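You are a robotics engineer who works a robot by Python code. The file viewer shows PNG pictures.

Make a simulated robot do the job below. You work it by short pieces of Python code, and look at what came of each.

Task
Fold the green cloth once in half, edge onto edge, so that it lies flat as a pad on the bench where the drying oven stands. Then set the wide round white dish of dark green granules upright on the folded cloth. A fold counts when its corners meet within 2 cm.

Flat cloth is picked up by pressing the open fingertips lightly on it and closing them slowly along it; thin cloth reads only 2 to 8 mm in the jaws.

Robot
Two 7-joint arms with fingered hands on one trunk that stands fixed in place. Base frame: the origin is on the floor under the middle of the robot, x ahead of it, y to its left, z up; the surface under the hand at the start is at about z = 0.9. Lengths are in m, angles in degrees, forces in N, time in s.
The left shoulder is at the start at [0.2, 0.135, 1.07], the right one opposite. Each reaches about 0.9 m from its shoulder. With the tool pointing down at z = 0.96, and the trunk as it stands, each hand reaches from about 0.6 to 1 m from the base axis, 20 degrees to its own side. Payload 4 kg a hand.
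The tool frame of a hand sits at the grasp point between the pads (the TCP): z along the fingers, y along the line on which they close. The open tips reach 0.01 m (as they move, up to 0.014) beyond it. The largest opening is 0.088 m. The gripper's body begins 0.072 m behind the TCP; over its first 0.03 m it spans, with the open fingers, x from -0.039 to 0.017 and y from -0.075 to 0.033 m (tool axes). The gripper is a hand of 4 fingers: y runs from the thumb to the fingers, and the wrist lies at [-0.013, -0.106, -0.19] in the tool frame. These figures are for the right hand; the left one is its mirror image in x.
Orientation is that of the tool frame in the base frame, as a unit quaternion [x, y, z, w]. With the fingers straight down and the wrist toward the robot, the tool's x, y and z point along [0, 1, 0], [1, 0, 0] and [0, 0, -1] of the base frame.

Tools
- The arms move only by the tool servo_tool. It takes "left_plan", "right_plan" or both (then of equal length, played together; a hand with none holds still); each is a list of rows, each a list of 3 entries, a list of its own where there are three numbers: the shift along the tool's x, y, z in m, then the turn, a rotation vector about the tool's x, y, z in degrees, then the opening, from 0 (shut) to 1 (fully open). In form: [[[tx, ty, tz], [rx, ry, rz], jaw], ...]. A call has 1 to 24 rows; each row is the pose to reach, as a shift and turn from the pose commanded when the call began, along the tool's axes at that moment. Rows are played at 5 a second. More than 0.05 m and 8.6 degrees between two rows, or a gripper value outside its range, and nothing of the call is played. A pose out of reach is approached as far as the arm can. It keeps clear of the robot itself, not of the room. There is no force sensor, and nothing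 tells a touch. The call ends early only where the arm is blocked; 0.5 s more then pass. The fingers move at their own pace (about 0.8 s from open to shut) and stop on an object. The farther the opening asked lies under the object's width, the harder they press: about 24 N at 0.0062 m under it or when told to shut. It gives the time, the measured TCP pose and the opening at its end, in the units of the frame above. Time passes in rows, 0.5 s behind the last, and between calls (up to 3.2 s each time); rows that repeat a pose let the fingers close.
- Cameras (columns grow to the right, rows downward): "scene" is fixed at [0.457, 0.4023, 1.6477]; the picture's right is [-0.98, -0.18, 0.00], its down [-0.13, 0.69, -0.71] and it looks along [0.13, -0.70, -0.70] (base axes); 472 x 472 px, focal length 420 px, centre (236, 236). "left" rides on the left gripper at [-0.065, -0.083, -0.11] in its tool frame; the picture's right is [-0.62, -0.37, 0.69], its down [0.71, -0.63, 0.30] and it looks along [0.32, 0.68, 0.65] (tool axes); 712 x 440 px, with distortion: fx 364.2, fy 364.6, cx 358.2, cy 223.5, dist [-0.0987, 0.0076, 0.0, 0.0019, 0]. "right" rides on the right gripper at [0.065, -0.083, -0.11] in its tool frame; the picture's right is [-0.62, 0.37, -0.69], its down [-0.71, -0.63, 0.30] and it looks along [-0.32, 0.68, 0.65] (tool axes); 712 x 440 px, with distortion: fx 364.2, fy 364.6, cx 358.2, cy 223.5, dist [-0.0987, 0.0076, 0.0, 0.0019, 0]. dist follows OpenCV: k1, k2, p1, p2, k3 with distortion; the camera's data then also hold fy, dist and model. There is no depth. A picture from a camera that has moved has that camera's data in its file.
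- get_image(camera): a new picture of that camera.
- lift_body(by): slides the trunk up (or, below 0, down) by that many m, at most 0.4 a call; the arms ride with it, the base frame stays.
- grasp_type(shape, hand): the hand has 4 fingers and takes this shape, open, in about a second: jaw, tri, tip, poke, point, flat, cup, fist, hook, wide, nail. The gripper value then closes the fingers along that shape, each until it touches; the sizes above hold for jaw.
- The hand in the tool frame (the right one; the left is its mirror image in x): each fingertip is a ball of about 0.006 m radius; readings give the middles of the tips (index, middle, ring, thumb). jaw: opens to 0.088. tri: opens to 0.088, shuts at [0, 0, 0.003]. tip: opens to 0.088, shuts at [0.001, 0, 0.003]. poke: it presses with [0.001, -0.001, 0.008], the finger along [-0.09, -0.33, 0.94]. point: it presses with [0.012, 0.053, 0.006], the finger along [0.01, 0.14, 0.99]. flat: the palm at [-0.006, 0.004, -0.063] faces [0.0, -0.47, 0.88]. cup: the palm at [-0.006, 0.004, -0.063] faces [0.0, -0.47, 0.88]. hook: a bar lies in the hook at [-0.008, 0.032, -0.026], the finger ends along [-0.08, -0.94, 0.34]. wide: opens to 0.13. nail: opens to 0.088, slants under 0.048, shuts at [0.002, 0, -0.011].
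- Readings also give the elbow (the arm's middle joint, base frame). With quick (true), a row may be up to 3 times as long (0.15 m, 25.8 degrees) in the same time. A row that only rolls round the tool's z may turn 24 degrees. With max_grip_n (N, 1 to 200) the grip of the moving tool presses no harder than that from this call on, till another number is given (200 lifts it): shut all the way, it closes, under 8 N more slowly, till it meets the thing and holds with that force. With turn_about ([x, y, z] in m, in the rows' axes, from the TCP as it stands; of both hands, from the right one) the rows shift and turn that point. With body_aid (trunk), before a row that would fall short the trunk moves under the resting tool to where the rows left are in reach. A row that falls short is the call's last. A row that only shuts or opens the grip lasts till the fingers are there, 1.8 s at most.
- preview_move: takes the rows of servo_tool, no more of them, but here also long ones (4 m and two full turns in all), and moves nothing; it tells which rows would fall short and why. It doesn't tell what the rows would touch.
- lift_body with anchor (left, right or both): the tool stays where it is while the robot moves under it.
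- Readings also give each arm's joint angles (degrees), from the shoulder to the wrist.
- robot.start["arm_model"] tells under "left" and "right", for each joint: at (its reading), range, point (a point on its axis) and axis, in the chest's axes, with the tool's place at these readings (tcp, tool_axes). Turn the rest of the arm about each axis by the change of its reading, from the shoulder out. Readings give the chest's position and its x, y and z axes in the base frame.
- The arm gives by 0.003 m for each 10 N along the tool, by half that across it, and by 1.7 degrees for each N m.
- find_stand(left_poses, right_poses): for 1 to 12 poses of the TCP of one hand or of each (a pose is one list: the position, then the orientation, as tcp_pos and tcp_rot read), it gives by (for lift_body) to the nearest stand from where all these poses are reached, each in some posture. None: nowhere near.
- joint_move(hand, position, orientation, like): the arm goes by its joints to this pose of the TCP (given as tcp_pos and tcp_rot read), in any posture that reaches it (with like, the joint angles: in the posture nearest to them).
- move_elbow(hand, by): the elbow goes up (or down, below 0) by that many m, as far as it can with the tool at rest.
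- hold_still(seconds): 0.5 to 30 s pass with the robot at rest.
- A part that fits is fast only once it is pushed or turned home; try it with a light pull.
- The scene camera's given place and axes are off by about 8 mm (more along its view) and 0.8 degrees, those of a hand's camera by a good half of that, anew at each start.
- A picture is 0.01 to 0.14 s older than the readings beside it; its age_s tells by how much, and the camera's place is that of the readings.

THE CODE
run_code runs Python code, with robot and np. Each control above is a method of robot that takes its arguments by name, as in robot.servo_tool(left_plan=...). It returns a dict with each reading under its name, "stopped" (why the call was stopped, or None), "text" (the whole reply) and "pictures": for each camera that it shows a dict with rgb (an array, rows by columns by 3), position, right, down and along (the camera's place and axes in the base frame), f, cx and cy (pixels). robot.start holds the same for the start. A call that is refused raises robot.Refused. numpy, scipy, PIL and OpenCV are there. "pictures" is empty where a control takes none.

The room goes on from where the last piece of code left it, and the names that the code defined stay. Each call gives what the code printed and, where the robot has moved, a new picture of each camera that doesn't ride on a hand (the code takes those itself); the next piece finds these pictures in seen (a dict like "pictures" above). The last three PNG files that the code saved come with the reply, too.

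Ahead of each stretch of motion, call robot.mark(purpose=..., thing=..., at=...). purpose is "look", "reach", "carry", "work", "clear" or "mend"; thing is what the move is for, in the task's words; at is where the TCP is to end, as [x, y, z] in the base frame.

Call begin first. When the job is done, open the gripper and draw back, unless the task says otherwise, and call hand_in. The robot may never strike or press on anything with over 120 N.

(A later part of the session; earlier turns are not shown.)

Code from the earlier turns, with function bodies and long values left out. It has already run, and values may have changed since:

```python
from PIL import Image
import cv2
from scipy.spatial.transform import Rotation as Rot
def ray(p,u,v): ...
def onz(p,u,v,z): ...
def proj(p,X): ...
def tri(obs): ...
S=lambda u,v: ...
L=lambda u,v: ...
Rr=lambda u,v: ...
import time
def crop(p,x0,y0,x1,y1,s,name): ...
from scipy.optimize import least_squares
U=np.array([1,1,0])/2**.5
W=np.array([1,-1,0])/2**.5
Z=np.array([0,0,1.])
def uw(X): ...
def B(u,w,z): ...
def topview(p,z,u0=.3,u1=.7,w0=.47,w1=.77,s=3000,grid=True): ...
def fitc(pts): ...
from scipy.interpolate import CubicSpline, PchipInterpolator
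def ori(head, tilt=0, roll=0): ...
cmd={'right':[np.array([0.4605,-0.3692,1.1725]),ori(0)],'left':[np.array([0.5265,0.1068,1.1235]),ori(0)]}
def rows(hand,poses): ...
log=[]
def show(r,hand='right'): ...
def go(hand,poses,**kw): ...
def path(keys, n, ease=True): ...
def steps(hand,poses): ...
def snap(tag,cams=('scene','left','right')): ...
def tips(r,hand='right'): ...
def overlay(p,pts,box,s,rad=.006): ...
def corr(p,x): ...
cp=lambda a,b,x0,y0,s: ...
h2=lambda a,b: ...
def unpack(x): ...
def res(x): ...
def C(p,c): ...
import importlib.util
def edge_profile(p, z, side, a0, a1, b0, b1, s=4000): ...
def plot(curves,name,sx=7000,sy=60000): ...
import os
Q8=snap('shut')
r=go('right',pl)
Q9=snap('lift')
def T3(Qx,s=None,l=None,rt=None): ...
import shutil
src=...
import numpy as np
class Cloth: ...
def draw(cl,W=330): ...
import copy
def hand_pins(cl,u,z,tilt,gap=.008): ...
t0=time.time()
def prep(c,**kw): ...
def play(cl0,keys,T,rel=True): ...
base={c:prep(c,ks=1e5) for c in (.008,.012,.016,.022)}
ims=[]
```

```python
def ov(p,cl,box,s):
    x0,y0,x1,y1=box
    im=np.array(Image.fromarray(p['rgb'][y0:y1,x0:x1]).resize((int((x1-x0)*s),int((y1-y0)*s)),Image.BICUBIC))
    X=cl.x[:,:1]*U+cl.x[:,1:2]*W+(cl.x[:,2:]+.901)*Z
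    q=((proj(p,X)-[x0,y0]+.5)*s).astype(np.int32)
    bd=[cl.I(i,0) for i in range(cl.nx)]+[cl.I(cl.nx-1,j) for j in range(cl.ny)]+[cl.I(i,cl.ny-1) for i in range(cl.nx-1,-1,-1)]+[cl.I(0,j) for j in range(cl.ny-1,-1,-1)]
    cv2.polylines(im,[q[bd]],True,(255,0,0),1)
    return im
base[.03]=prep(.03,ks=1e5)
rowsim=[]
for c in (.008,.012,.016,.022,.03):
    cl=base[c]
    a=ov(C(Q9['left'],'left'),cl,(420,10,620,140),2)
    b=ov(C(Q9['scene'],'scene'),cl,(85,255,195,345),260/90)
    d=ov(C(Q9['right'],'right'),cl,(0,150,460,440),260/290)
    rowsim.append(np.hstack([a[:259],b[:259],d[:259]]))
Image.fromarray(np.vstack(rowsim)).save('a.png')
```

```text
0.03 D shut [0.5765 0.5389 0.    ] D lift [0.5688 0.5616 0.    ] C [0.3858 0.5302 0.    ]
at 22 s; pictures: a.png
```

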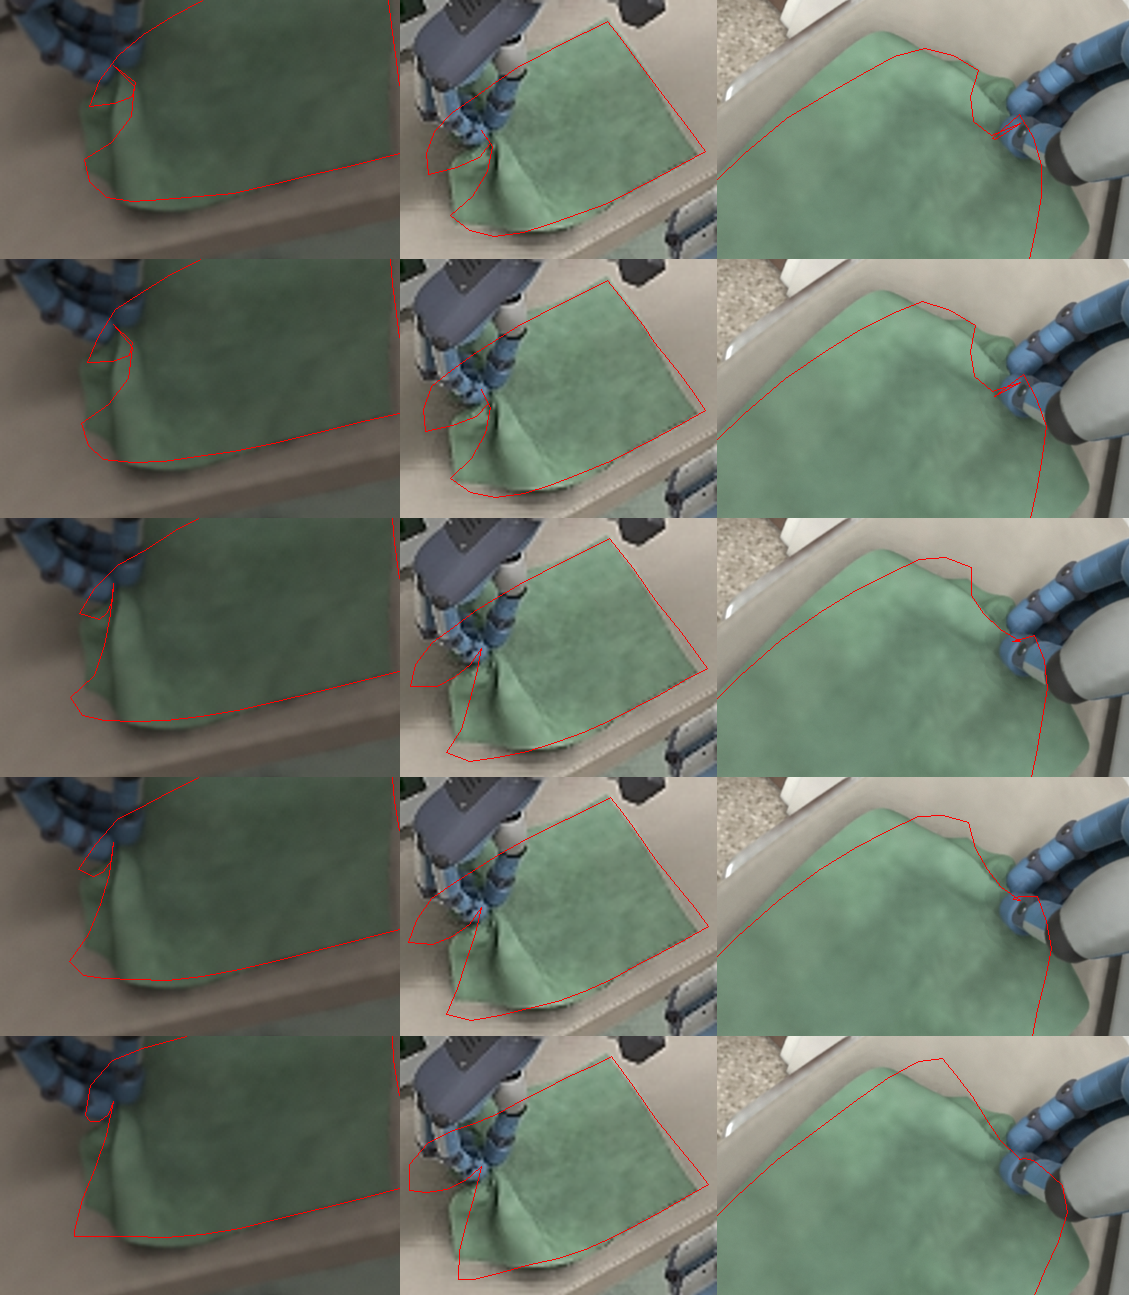

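```python
def back(cl0):
    cl=copy.deepcopy(cl0); j=cl.ny//2; g0=cl.x0[cl.I(cl.nx-1,j),0]-cl.x0[cl.I(cl.nx-4,j),0]
    cl.run(1.,lambda s:hand_pins(cl,.518+.014*(1-(1-s)**2),.043*(1-s)+.001,3*(1-s)))
    a=draw(cl)
    cl.run(.8,lambda s:hand_pins(cl,.532+(g0-.008)/2*s,.001,0,.008+(g0-.008)*s)); cl.run(.6,lambda s:{})
    return np.vstack([a,draw(cl)])
Image.fromarray(np.hstack([back(base[c]) for c in (.008,.012,.016,.022)])).save('a.png')
def tent(c,keys,T,nx=13,ny=9,js=(1,7),half=2,**kw):
    cl=Cloth(c,nx=nx,ny=ny,u0=.39,ks=1.3e5,**kw); m=nx//2; du=.198/(nx-1); um=.39+.099; g0=2*half*du
    def pins(u,z,tilt,gap,ridge=0):
        t=np.radians(tilt); y=np.array([np.cos(t),0,np.sin(t)]); n=np.array([-np.sin(t),0,np.cos(t)]); p={}
        for j in js:
            cc=np.array([u,cl.x0[cl.I(0,j),1],z]); p[cl.I(m+half,j)]=cc+y*gap/2; p[cl.I(m-half,j)]=cc-y*gap/2
            p[cl.I(m,j)]=cc+n*np.sqrt(max((g0/2)**2-(gap/2)**2,0))*.85
        return p
    cl.run(.8,lambda s:pins(um,.0005,0,g0+(.007-g0)*s)); ims=[]
    K=np.array(keys,float); K[:,0]+=um; tab=PchipInterpolator(np.arange(len(K)),K)(np.linspace(0,len(K)-1,2001)); n=len(K)-1
    for k in range(n):
        cl.run(T/n,lambda s:pins(*tab[int((k+s)/n*2000)],.007),dt=7e-4)
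        if k==2: ims.append(draw(cl))
    ims.append(draw(cl)); cl.run(1.2,lambda s:{},dt=7e-4); ims.append(draw(cl))
    print(c,'err',[cl.x[cl.I(nx-1,j)]-cl.x[cl.I(0,j)] for j in (0,ny-1)],'maxz',cl.x[:,2].max().round(3),'u range',cl.x[:,0].min().round(3),cl.x[:,0].max().round(3))
    return np.vstack(ims)
keys=[(0,.0005,0),(0,.04,0),(0,.08,0),(-.015,.07,5),(-.045,.04,15),(-.075,.018,25),(-.095,.01,30)]
Image.fromarray(np.hstack([tent(c,keys,3.) for c in (.008,.012,.016,.022)])).save('b.png')
```

```text
0.008 err [array([0.0011, 0.0001, 0.0036]), array([ 0.0011, -0.0001,  0.0036])] maxz 0.004 u range 0.359 0.458
0.012 err [array([0.0006, 0.0001, 0.0038]), array([ 0.0006, -0.0001,  0.0038])] maxz 0.006 u range 0.359 0.457
0.016 err [array([-0.0002,  0.    ,  0.0038]), array([-0.0002, -0.    ,  0.0038])] maxz 0.008 u range 0.358 0.457
0.022 err [array([ 0.0076, -0.    ,  0.0031]), array([0.0076, 0.    , 0.0031])] maxz 0.02 u range 0.368 0.464
at 22 s; pictures: a.png, b.png
```

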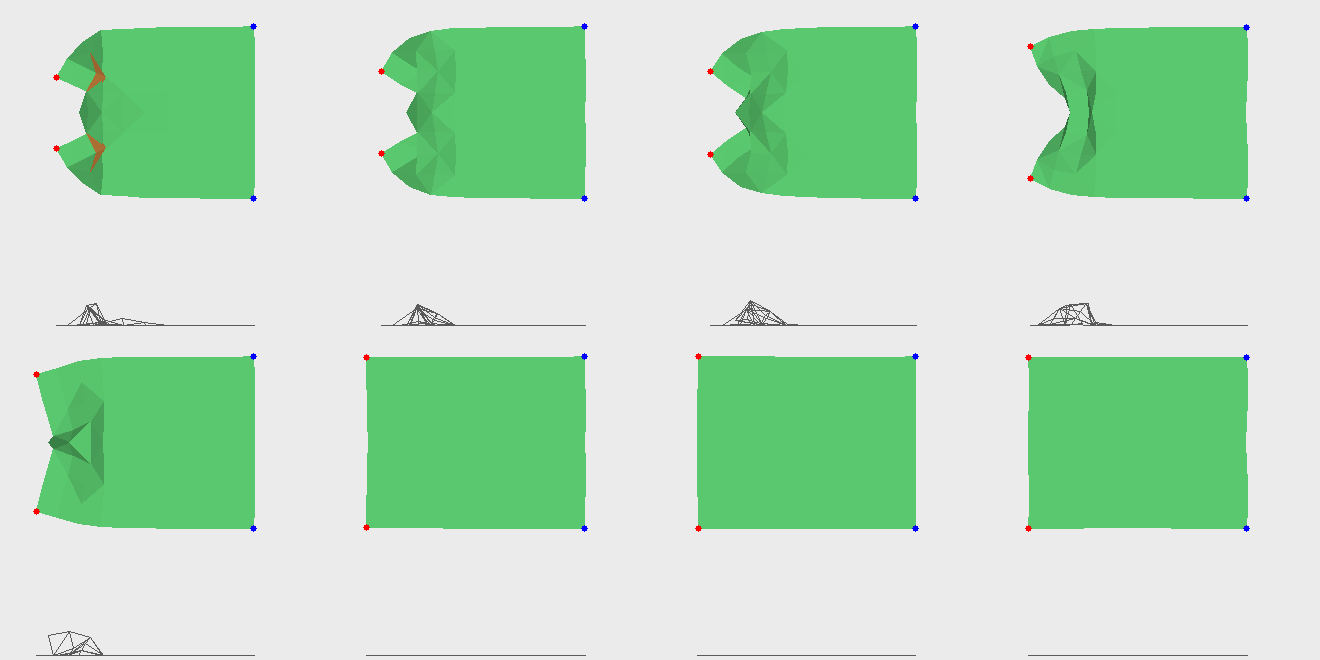

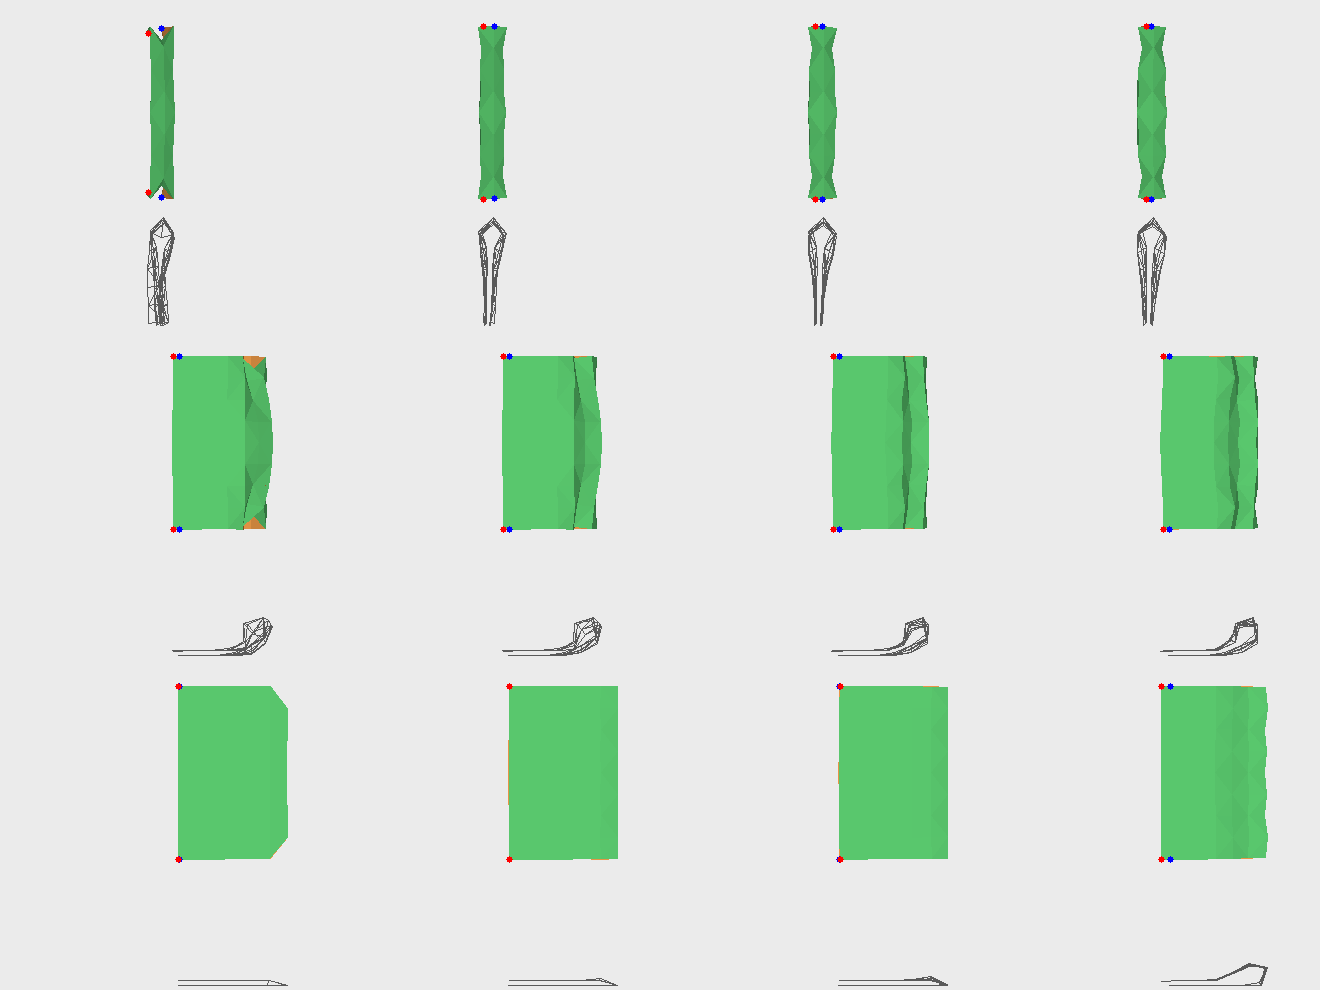

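```python
def pose7(p,R): return [float(a) for a in p]+[float(a) for a in R.as_quat()]
print(ori(45,0,8).as_matrix()[:,2]@W, ori(-135,0,8).as_matrix()[:,2]@W)
LP=[(B(.49,.548,.95),ori(-135),.48),(B(.49,.548,.91),ori(-135),.48),(B(.50,.548,1.0),ori(-135),0),(B(.41,.548,.92),ori(-135,-25),0)]
RP=[(B(.49,.667,.95),ori(45,0,-8),.48),(B(.49,.667,.91),ori(45,0,-8),.48),(B(.50,.667,1.0),ori(45,0,-8),0),(B(.41,.667,.92),ori(45,25,-8),0)]
print(ori(45,0,-8).as_matrix()[:,2]@W)
print(robot.preview_move(left_plan=rows('left',LP),right_plan=rows('right',RP))['text'])
print(robot.find_stand(left_poses=[pose7(*p[:2]) for p in LP],right_poses=[pose7(*p[:2]) for p in RP])['text'])
```

```text
-0.13917310096006547 0.13917310096006547
0.13917310096006547
every row is in reach
left fingertips at the last pose, as now bent (base frame): [[0.643, -0.125, 0.898], [0.653, -0.135, 0.897], [0.662, -0.146, 0.899], [0.71, -0.065, 0.941]]
right fingertips at the last pose, as now bent (base frame): [[0.764, -0.173, 0.919], [0.773, -0.183, 0.921], [0.78, -0.195, 0.924], [0.759, -0.183, 0.917]]
by: None
at 22 s; pictures: scene
```

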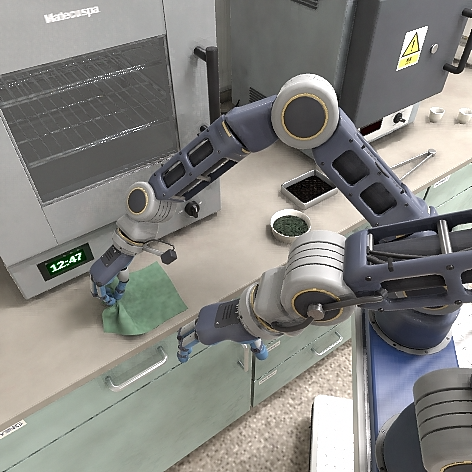

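```python
for k in range(4):
    print(k,robot.find_stand(left_poses=[pose7(*LP[k][:2])])['text'],'|',robot.find_stand(right_poses=[pose7(*RP[k][:2])])['text'],'|',robot.find_stand(left_poses=[pose7(*LP[k][:2])],right_poses=[pose7(*RP[k][:2])])['text'])
AM=robot.start['arm_model']; chest=np.array([.201,.0004,1.0685])
def fk(hand,q):
    m=AM[hand]; R=Rot.identity(); t=np.zeros(3); pts=[]
    for k in range(7):
        p=np.array(m['point'][k]); a=np.array(m['axis'][k]); a/=np.linalg.norm(a)
        pts.append(R.apply(p)+t+chest)
        Rk=Rot.from_rotvec(a*np.radians(q[k]-m['at'][k])); t=R.apply(p-Rk.apply(p))+t; R=R*Rk
    return R.apply(m['tcp'])+t+chest,R*Rot.from_matrix(np.array(m['tool_axes']).T),pts
def ik(hand,p,R,q0):
    rg=np.array(AM[hand]['range'])
    def f(q):
        a,b,_=fk(hand,q); return np.r_[(a-p)*1000,np.degrees((b*R.inv()).as_rotvec())*3,(q-q0)*.005]
    s=least_squares(f,q0,bounds=(rg[:,0],rg[:,1])); return s.x,np.abs(s.fun[:6]).max()
print(fk('right',r['right_joint angles'])[0],r['right_tcp_pos'])
q=np.array(r['left_joint angles'],float); s0=uw(cmd['left'][0])
for p,R,j in path([(*s0,0,0,0,1),(.49,.548,.95,-135,0,0,.48)],16)+LP:
    q,e=ik('left',p,R,q)
    pts=fk('left',q)[2]; print(q.round(0),round(e,2),'elbow',uw(pts[3]).round(2),'wrist',uw(pts[5]).round(2))
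q=np.array(r['right_joint angles'],float)
for p,R,j in RP:
    q,e=ik('right',p,R,q)
    pts=fk('right',q)[2]; print(q.round(0),round(e,2),'elbow',uw(pts[3]).round(2),'wrist',uw(pts[5]).round(3))
```

```text
0 by: 0.0 | by: 0.0 | by: 0.0
1 by: 0.0 | by: 0.0 | by: 0.0
2 by: 0.1 | by: 0.1 | by: 0.1
3 by: 0.2 | by: 0.0 | by: 0.2
[ 0.792  -0.0648  0.9535] [0.7929, -0.0649, 0.9512]
[ -2. -18.   1. 135.   1.  26.  -1.] 0.0 elbow [ 0.19 -0.01  1.42] wrist [0.39 0.22 1.31]
[ -9. -15.  -6. 134.   7.  24. -13.] 0.0 elbow [ 0.21 -0.    1.43] wrist [0.4  0.22 1.3 ]
[-18. -10. -15. 133.  21.  23. -34.] 0.0 elbow [0.23 0.01 1.43] wrist [0.42 0.23 1.29]
[-22.  -5. -21. 131.  37.  26. -59.] 0.0 elbow [0.25 0.04 1.43] wrist [0.44 0.25 1.27]
[-21.   1. -22. 127.  49.  32. -79.] 0.0 elbow [0.27 0.07 1.43] wrist [0.46 0.26 1.26]
[-18.   6. -21. 123.  54.  39. -92.] 0.0 elbow [0.28 0.11 1.42] wrist [0.48 0.29 1.25]
[ -16.   12.  -19.  119.   56.   45. -101.] 0.0 elbow [0.3  0.14 1.41] wrist [0.51 0.31 1.24]
[ -15.   18.  -17.  113.   55.   51. -108.] 0.0 elbow [0.32 0.16 1.4 ] wrist [0.53 0.34 1.22]
[ -13.   24.  -15.  107.   53.   57. -113.] 0.0 elbow [0.34 0.19 1.39] wrist [0.54 0.37 1.21]
[ -12.   29.  -13.  100.   51.   63. -118.] 0.0 elbow [0.36 0.22 1.37] wrist [0.56 0.4  1.2 ]
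[ -12.   35.  -12.   92.   47.   68. -122.] 0.0 elbow [0.37 0.24 1.34] wrist [0.57 0.43 1.18]
[ -12.   41.  -10.   84.   44.   74. -126.] 0.0 elbow [0.38 0.26 1.32] wrist [0.58 0.47 1.17]
[ -12.   46.   -9.   75.   40.   80. -129.] 0.0 elbow [0.4  0.28 1.29] wrist [0.59 0.5  1.16]
[ -13.   51.   -8.   67.   37.   85. -132.] 0.0 elbow [0.4  0.3  1.27] wrist [0.59 0.53 1.15]
[ -13.   55.   -7.   61.   36.   89. -133.] 0.0 elbow [0.41 0.31 1.25] wrist [0.6  0.55 1.14]
[ -13.   57.   -7.   58.   35.   91. -134.] 0.0 elbow [0.41 0.32 1.24] wrist [0.6  0.56 1.14]
[ -13.   57.   -7.   58.   35.   91. -134.] 0.0 elbow [0.41 0.32 1.24] wrist [0.6  0.56 1.14]
[ -13.   60.   -7.   59.   35.   87. -136.] 0.0 elbow [0.41 0.32 1.22] wrist [0.6  0.56 1.1 ]
[ -12.   55.   -7.   52.   34.   98. -131.] 0.0 elbow [0.41 0.31 1.24] wrist [0.61 0.56 1.19]
[ -34.   44.  -14.   85.   24.   59. -126.] 0.0 elbow [0.3  0.32 1.3 ] wrist [0.43 0.56 1.14]
[ 18.  43.  19.  88.  29.  24. -79.] 0.0 elbow [0.18 0.47 1.31] wrist [0.384 0.653 1.14 ]
[ 20.  47.  21.  89.  30.  20. -82.] 0.0 elbow [0.18 0.49 1.29] wrist [0.384 0.653 1.1  ]
[ 15.  39.  16.  84.  26.  31. -73.] 0.0 elbow [0.18 0.45 1.33] wrist [0.394 0.653 1.19 ]
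[  32.   44.   15.  109.  100.   42. -159.] 0.0 elbow [0.12 0.5  1.31] wrist [0.234 0.653 1.047]
at 22 s; pictures: scene
```

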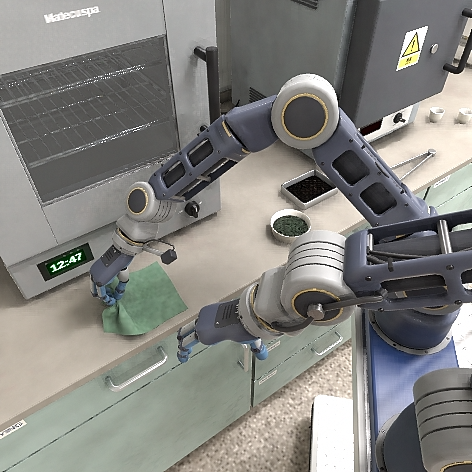

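```python
robot.mark(purpose='mend',thing='green cloth',at=[float(a) for a in B(.555,.607,.911)])
pl=[(B(.521,.607,.944),ori(45,3),0),(B(.527,.607,.932),ori(45,2),0),(B(.532,.607,.921),ori(45,1.5),0),(B(.535,.607,.9135),ori(45,1.5),0),(B(.536,.607,.909),ori(45,1.5),0),
 (B(.540,.607,.9085),ori(45,1.5),.18),(B(.545,.607,.9085),ori(45,1.5),.30),(B(.550,.607,.9085),ori(45,1.5),.40),(B(.554,.607,.9085),ori(45,1.3),.48),(B(.555,.607,.909),ori(45,1.3),.48),
 (B(.555,.607,.917),ori(45,1.3),.48),(B(.550,.611,.932),ori(45,1.3,-1),.48),(B(.536,.624,.948),ori(45,1.3,-3),.48),(B(.518,.642,.957),ori(45,1.3,-5),.48),(B(.505,.654,.958),ori(45,1.3,-7),.48)]
r=go('right',pl)
Q10=snap('back')
Image.fromarray(np.vstack([topview(C(Q10['left'],'left'),.901,.35,.65,.5,.72,2500),topview(C(Q10['scene'],'scene'),.901,.35,.65,.5,.72,2500)])).save('left.png')
```

```text
t 26.1 stopped None tcp uw [0.5023 0.6538 0.9562] cmd [0.505 0.654 0.958] rot err [-0.01 -0.03 -0.22] w 0.0417
 tips [[0.0058, 0.0268, 0.0032], [-0.01, 0.027, 0.003], [-0.0234, 0.0272, 0.0003], [-0.0009, -0.0271, 0.0015]] elbow [0.1809 0.4663 1.3125] q [17.7, 42.0, 19.9, 89.0, 31.0, 23.8, -79.3] chest [0.2012, -0.0004, 1.0691]
at 26 s; pictures: scene, scene.png, right.png, left.png
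```

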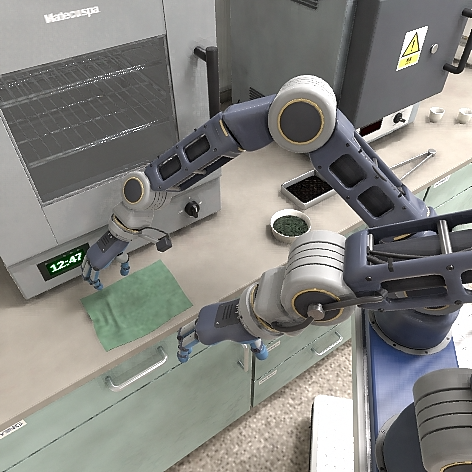

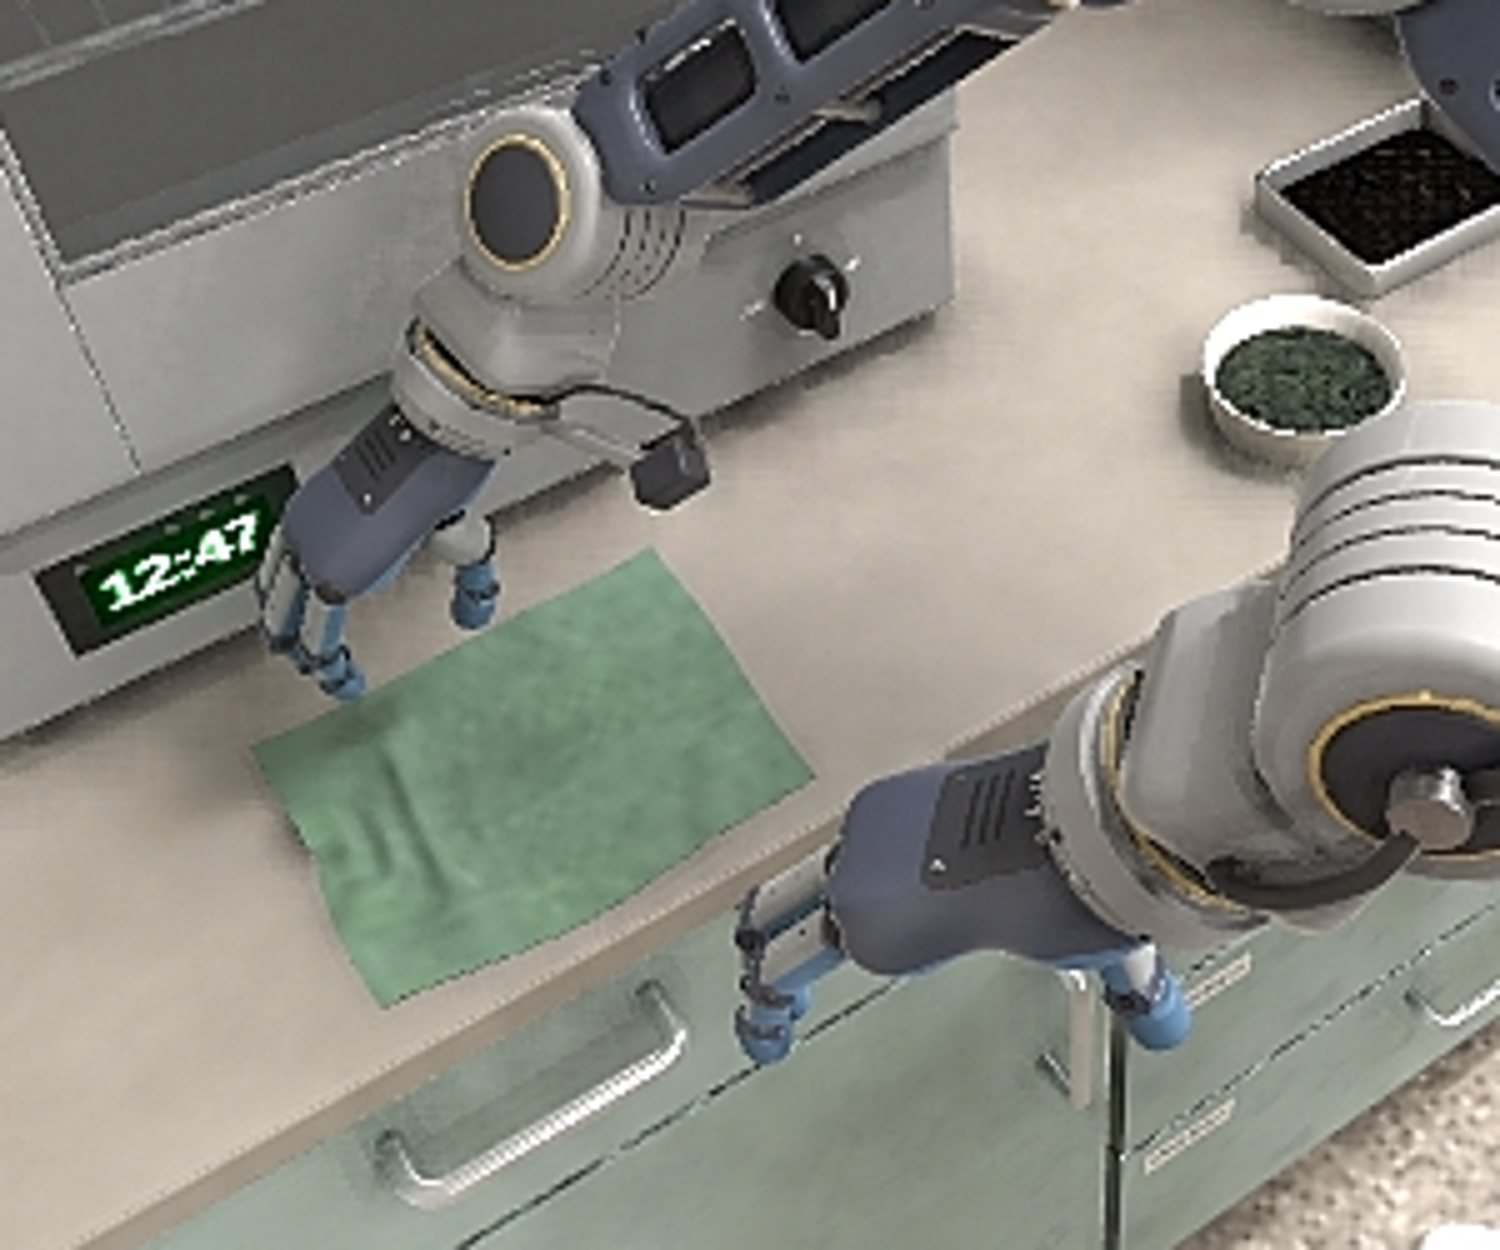

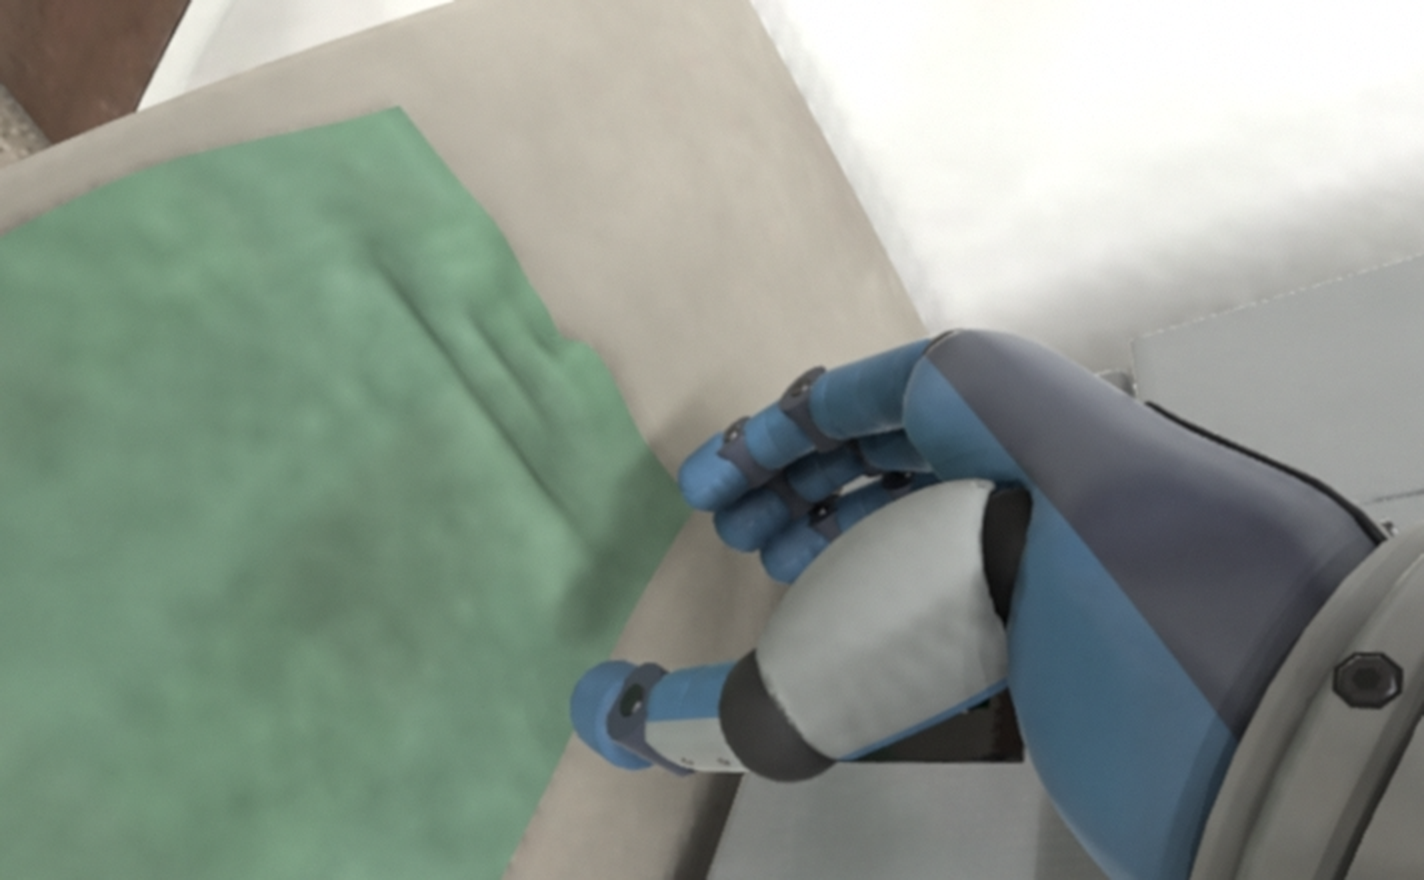

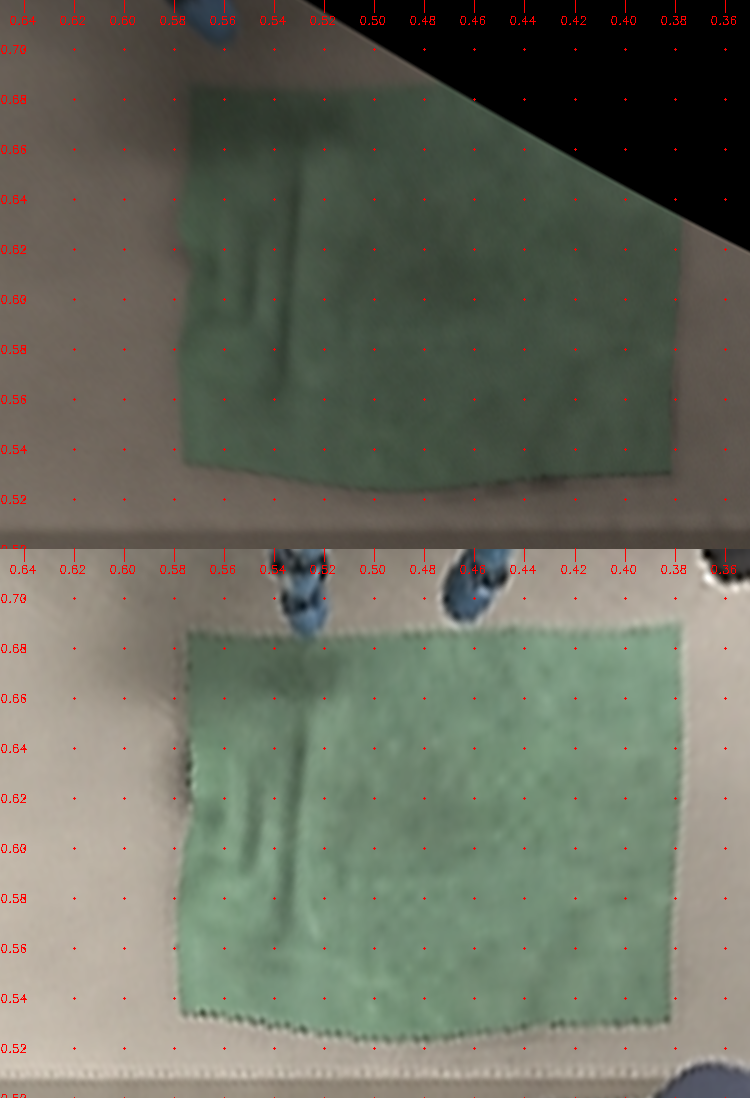

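```python
def go2(pL,pR,**kw):
    r=robot.servo_tool(left_plan=rows('left',pL),right_plan=rows('right',pR),**kw)
    cmd['left']=[np.array(pL[-1][0]),pL[-1][1]]; cmd['right']=[np.array(pR[-1][0]),pR[-1][1]]
    log.append(r); show(r,'left'); show(r,'right')
    if r['stopped']: print(r['text'])
    return r
s0=uw(cmd['left'][0]); s1=uw(cmd['right'][0])
pL=path([(*s0,0,0,0,1),(.47,.43,1.05,-75,0,0,.7),(.479,.53,.965,-125,1,0,.48),(.4795,.546,.93,-134,1.4,0,.48)],20)
pR=path([(*s1,45,1.3,-7,.48),(.482,.663,.945,46,1.4,-6,.48),(.476,.665,.93,46,1.4,-6,.48)],20)
print(steps('left',pL))
pv=robot.preview_move(left_plan=rows('left',pL),right_plan=rows('right',pR)); print(pv['text'])
```

```text
(np.float64(0.02233329420801701), np.float64(7.954721776182212))
every row is in reach
left fingertips at the last pose, as now bent (base frame): [[0.688, -0.079, 0.93], [0.697, -0.089, 0.929], [0.707, -0.099, 0.932], [0.76, -0.011, 0.928]]
right fingertips at the last pose, as now bent (base frame): [[0.822, -0.111, 0.926], [0.832, -0.121, 0.927], [0.841, -0.131, 0.931], [0.787, -0.154, 0.926]]
at 26 s; pictures: scene
```

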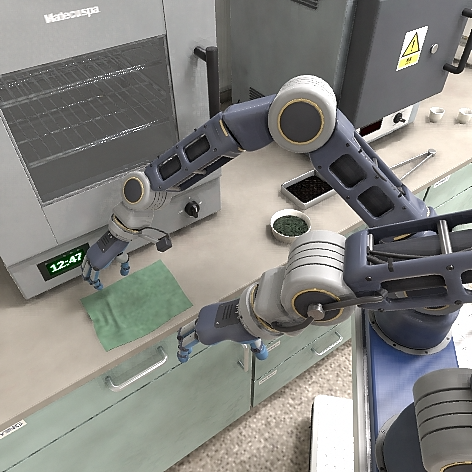

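```python
pL=path([(*s0,0,0,0,1),(.47,.43,1.05,-75,0,0,.7),(.479,.53,.965,-126,1,0,.48),(.4795,.546,.93,-135.5,1.4,0,.48)],20)
pR=path([(*s1,45,1.3,-7,.48),(.482,.663,.945,44.5,1.4,-6,.48),(.476,.665,.93,44.5,1.4,-6,.48)],20)
robot.mark(purpose='reach',thing='green cloth',at=[float(a) for a in B(.4795,.546,.911)])
r=go2(pL,pR)
Q11=snap('hover2')
print([uw(t) for t in tips(r,'left')]);print([uw(t) for t in tips(r)])
```

```text
t 31.2 stopped None tcp uw [0.4816 0.5462 0.9314] cmd [0.4795 0.546  0.93  ] rot err [ 0.12 -0.09  0.04] w 0.0427
 tips [[-0.0042, 0.0269, 0.0027], [0.0093, 0.0276, 0.0031], [0.0237, 0.0283, -0.0005], [-0.0001, -0.0277, 0.0023]] elbow [0.395  0.328  1.2329] q [-17.4, 57.5, -14.5, 61.0, 41.0, 90.9, -138.8] chest [0.2015, 0.0007, 1.0694]
t 31.2 stopped None tcp uw [0.4764 0.6652 0.9279] cmd [0.476 0.665 0.93 ] rot err [-0.07  0.15 -0.2 ] w 0.0417
 tips [[0.0058, 0.0268, 0.0032], [-0.01, 0.027, 0.003], [-0.0234, 0.0272, 0.0003], [-0.0009, -0.0271, 0.0015]] elbow [0.1593 0.4907 1.3011] q [23.7, 44.6, 23.7, 91.6, 32.1, 21.6, -84.5] chest [0.2015, 0.0007, 1.0694]
[array([0.4547, 0.5418, 0.9293]), array([0.4539, 0.5553, 0.9289]), array([0.4531, 0.5697, 0.9325]), array([0.5093, 0.5464, 0.9285])]
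[array([0.5033, 0.6599, 0.9248]), array([0.5034, 0.6756, 0.9266]), array([0.5034, 0.6886, 0.9307]), array([0.4493, 0.6661, 0.9258])]
at 31 s; pictures: scene, scene.png, left.png, right.png
```

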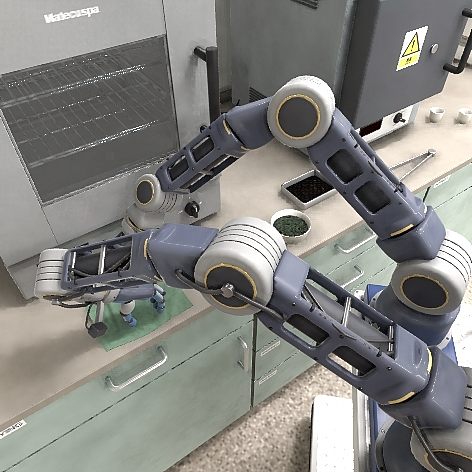

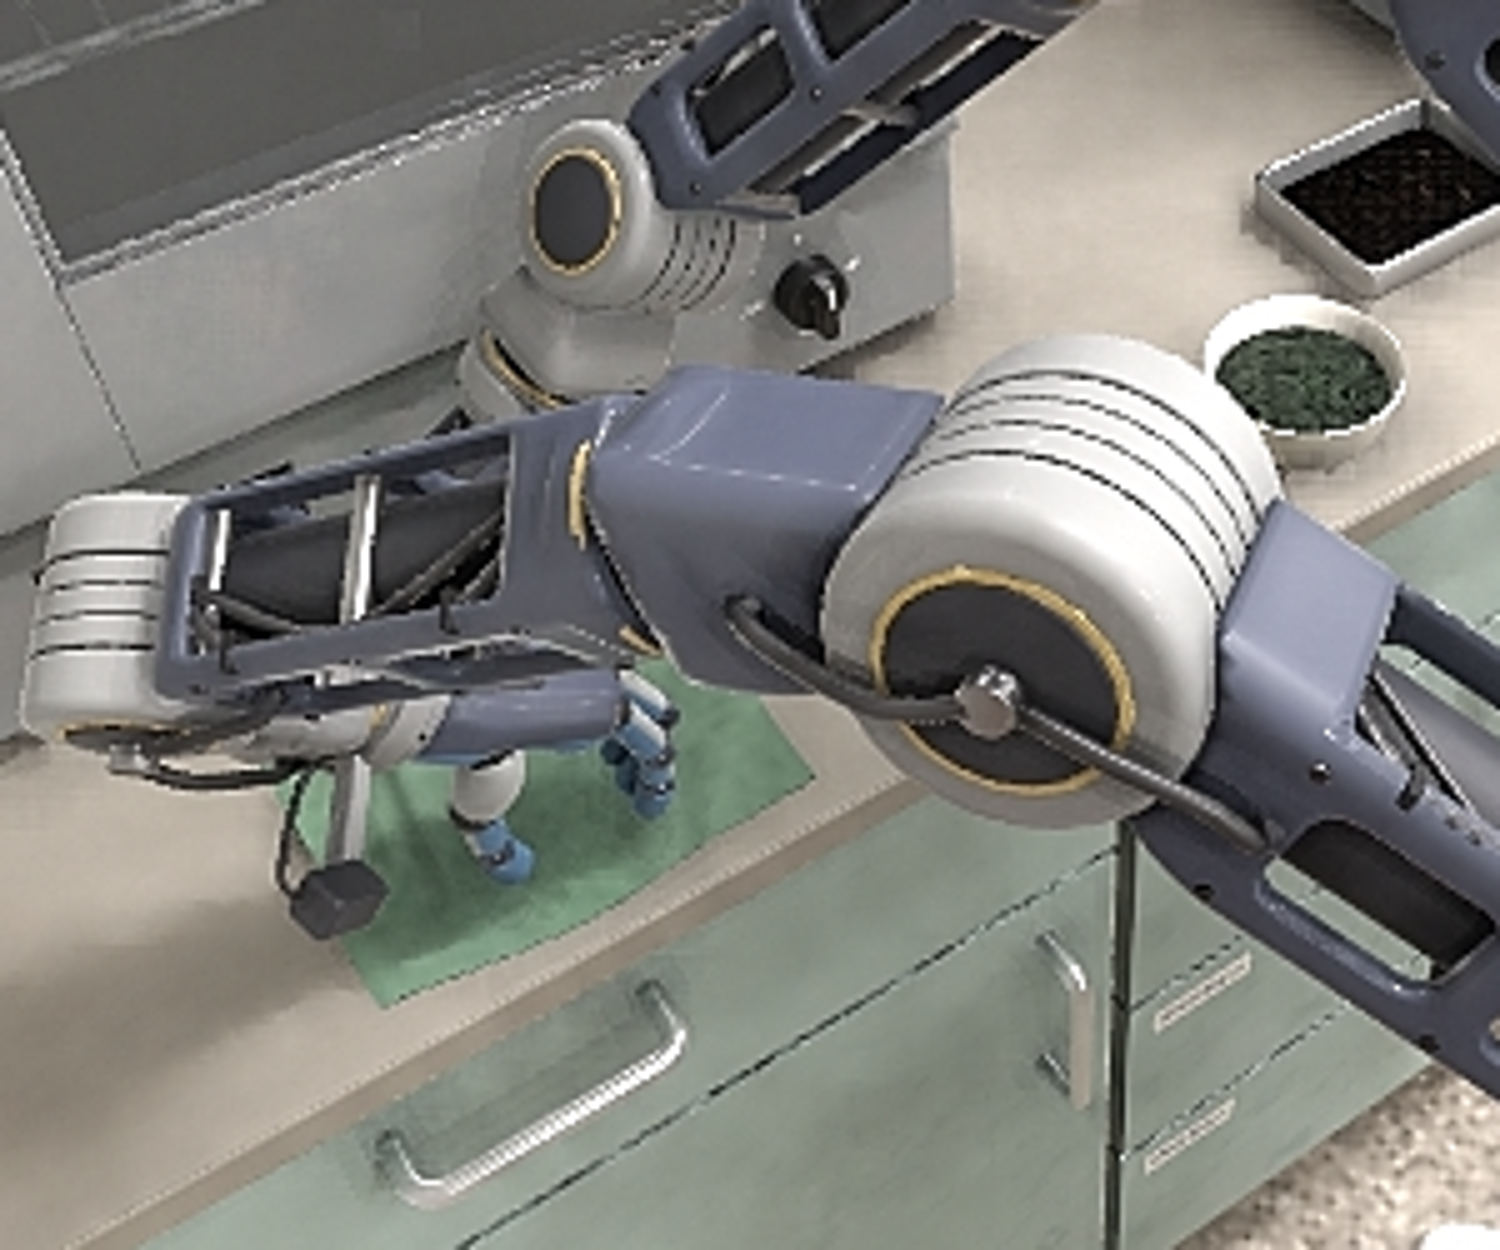

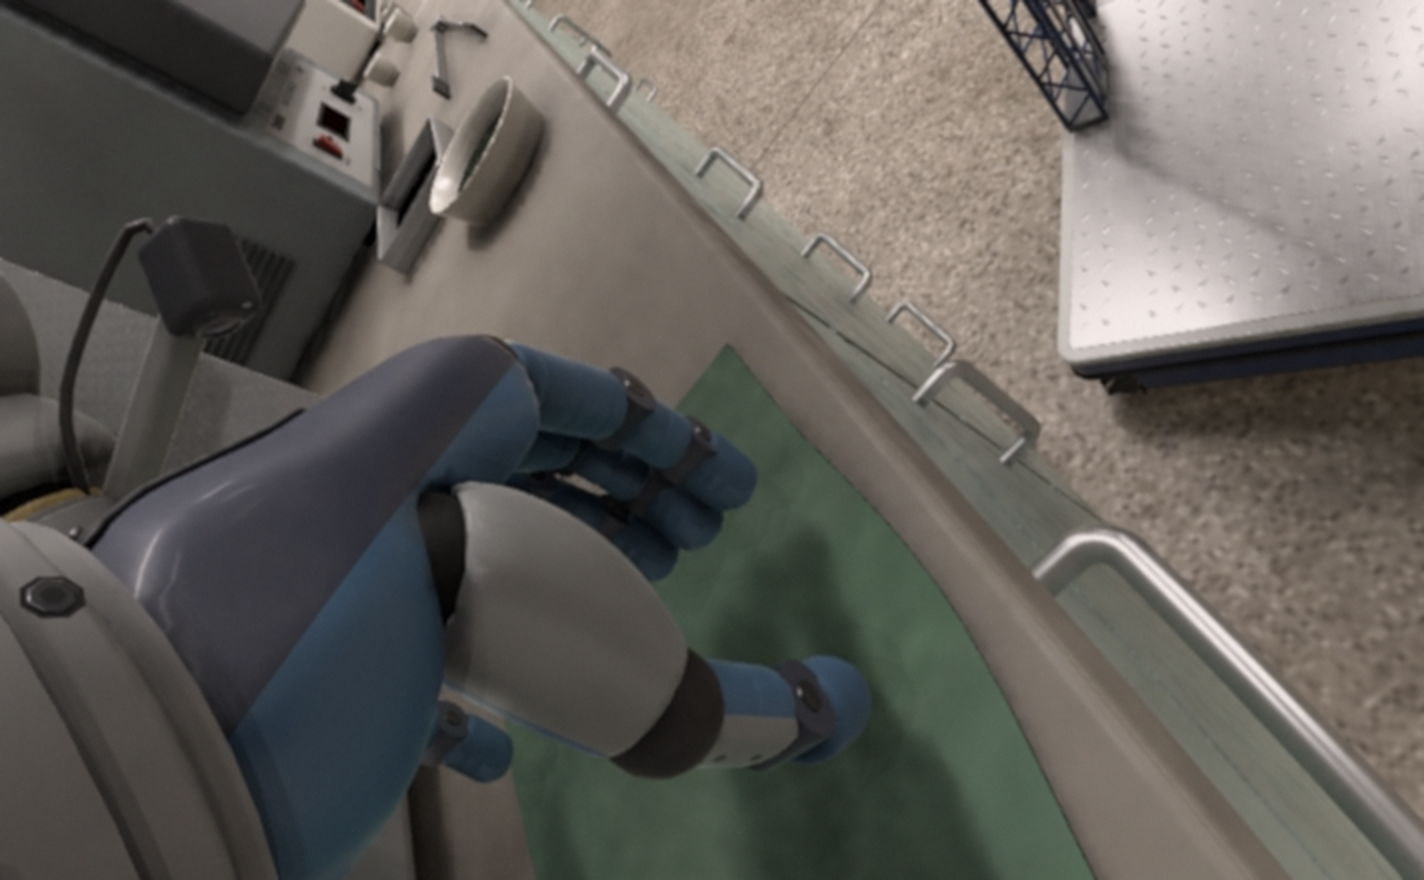

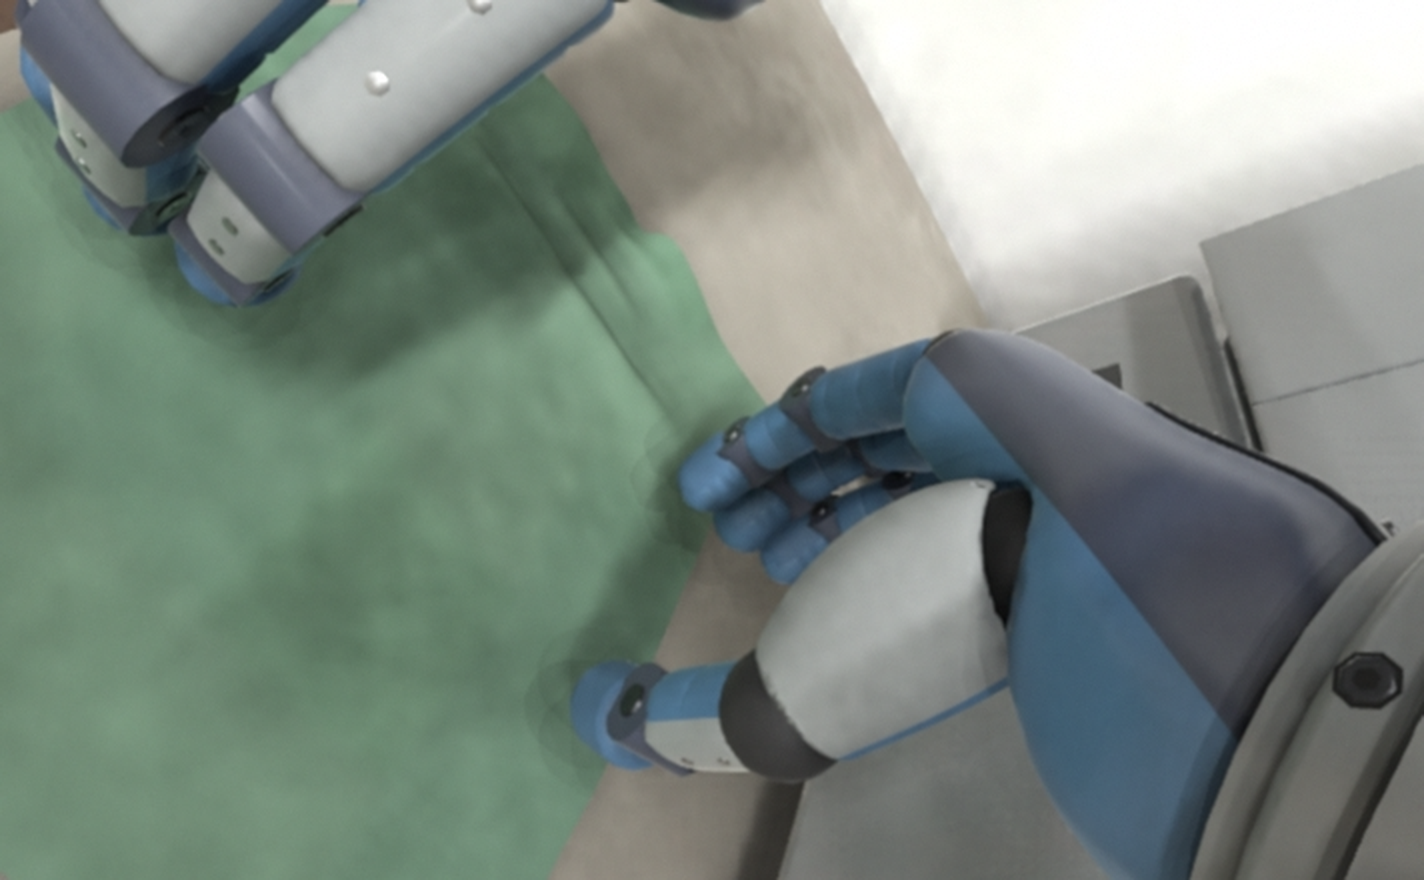

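```python
cmd['right'][0]=cmd['right'][0]+B(0,0,-.002); cmd['left'][0]=cmd['left'][0]+B(.0015,0,.0014)
OL=ori(-135.5,1.4); OR=ori(44.5,1.4,-6)
zs=[.922,.915,.910,.9058]
pL=[(B(.479,.546,z),OL,.48) for z in zs]; pR=[(B(.4765,.664,z),OR,.48) for z in zs]
r=go2(pL,pR)
Q12=snap('press3')
print([uw(t) for t in tips(r,'left')]);print([uw(t) for t in tips(r)])
```

```text
t 32.5 stopped None tcp uw [0.4785 0.545  0.9093] cmd [0.479  0.546  0.9058] rot err [0.57 0.1  0.04] w 0.0428
 tips [[-0.0042, 0.0269, 0.0027], [0.0093, 0.0276, 0.0031], [0.0237, 0.0283, -0.0005], [0.0005, -0.0265, 0.0024]] elbow [0.3924 0.335  1.2247] q [-18.4, 59.0, -15.8, 62.3, 42.2, 88.7, -140.6] chest [0.2015, -0.0003, 1.0702]
t 32.5 stopped None tcp uw [0.4767 0.6624 0.9109] cmd [0.4765 0.664  0.9058] rot err [ 0.26  0.02 -0.  ] w 0.0425
 tips [[0.0058, 0.0268, 0.0032], [-0.01, 0.027, 0.003], [-0.0234, 0.0272, 0.0003], [-0.0009, -0.0271, 0.0015]] elbow [0.1616 0.4977 1.2948] q [23.7, 46.5, 24.3, 92.1, 32.1, 19.4, -85.4] chest [0.2015, -0.0003, 1.0702]
[array([0.4516, 0.5405, 0.907 ]), array([0.4508, 0.554 , 0.9066]), array([0.45  , 0.5684, 0.9103]), array([0.505 , 0.5457, 0.9065])]
[array([0.5037, 0.6572, 0.9076]), array([0.5037, 0.6729, 0.9095]), array([0.5037, 0.686 , 0.9136]), array([0.4497, 0.6632, 0.909 ])]
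at 32 s; pictures: scene, scene.png, left.png, right.png
```

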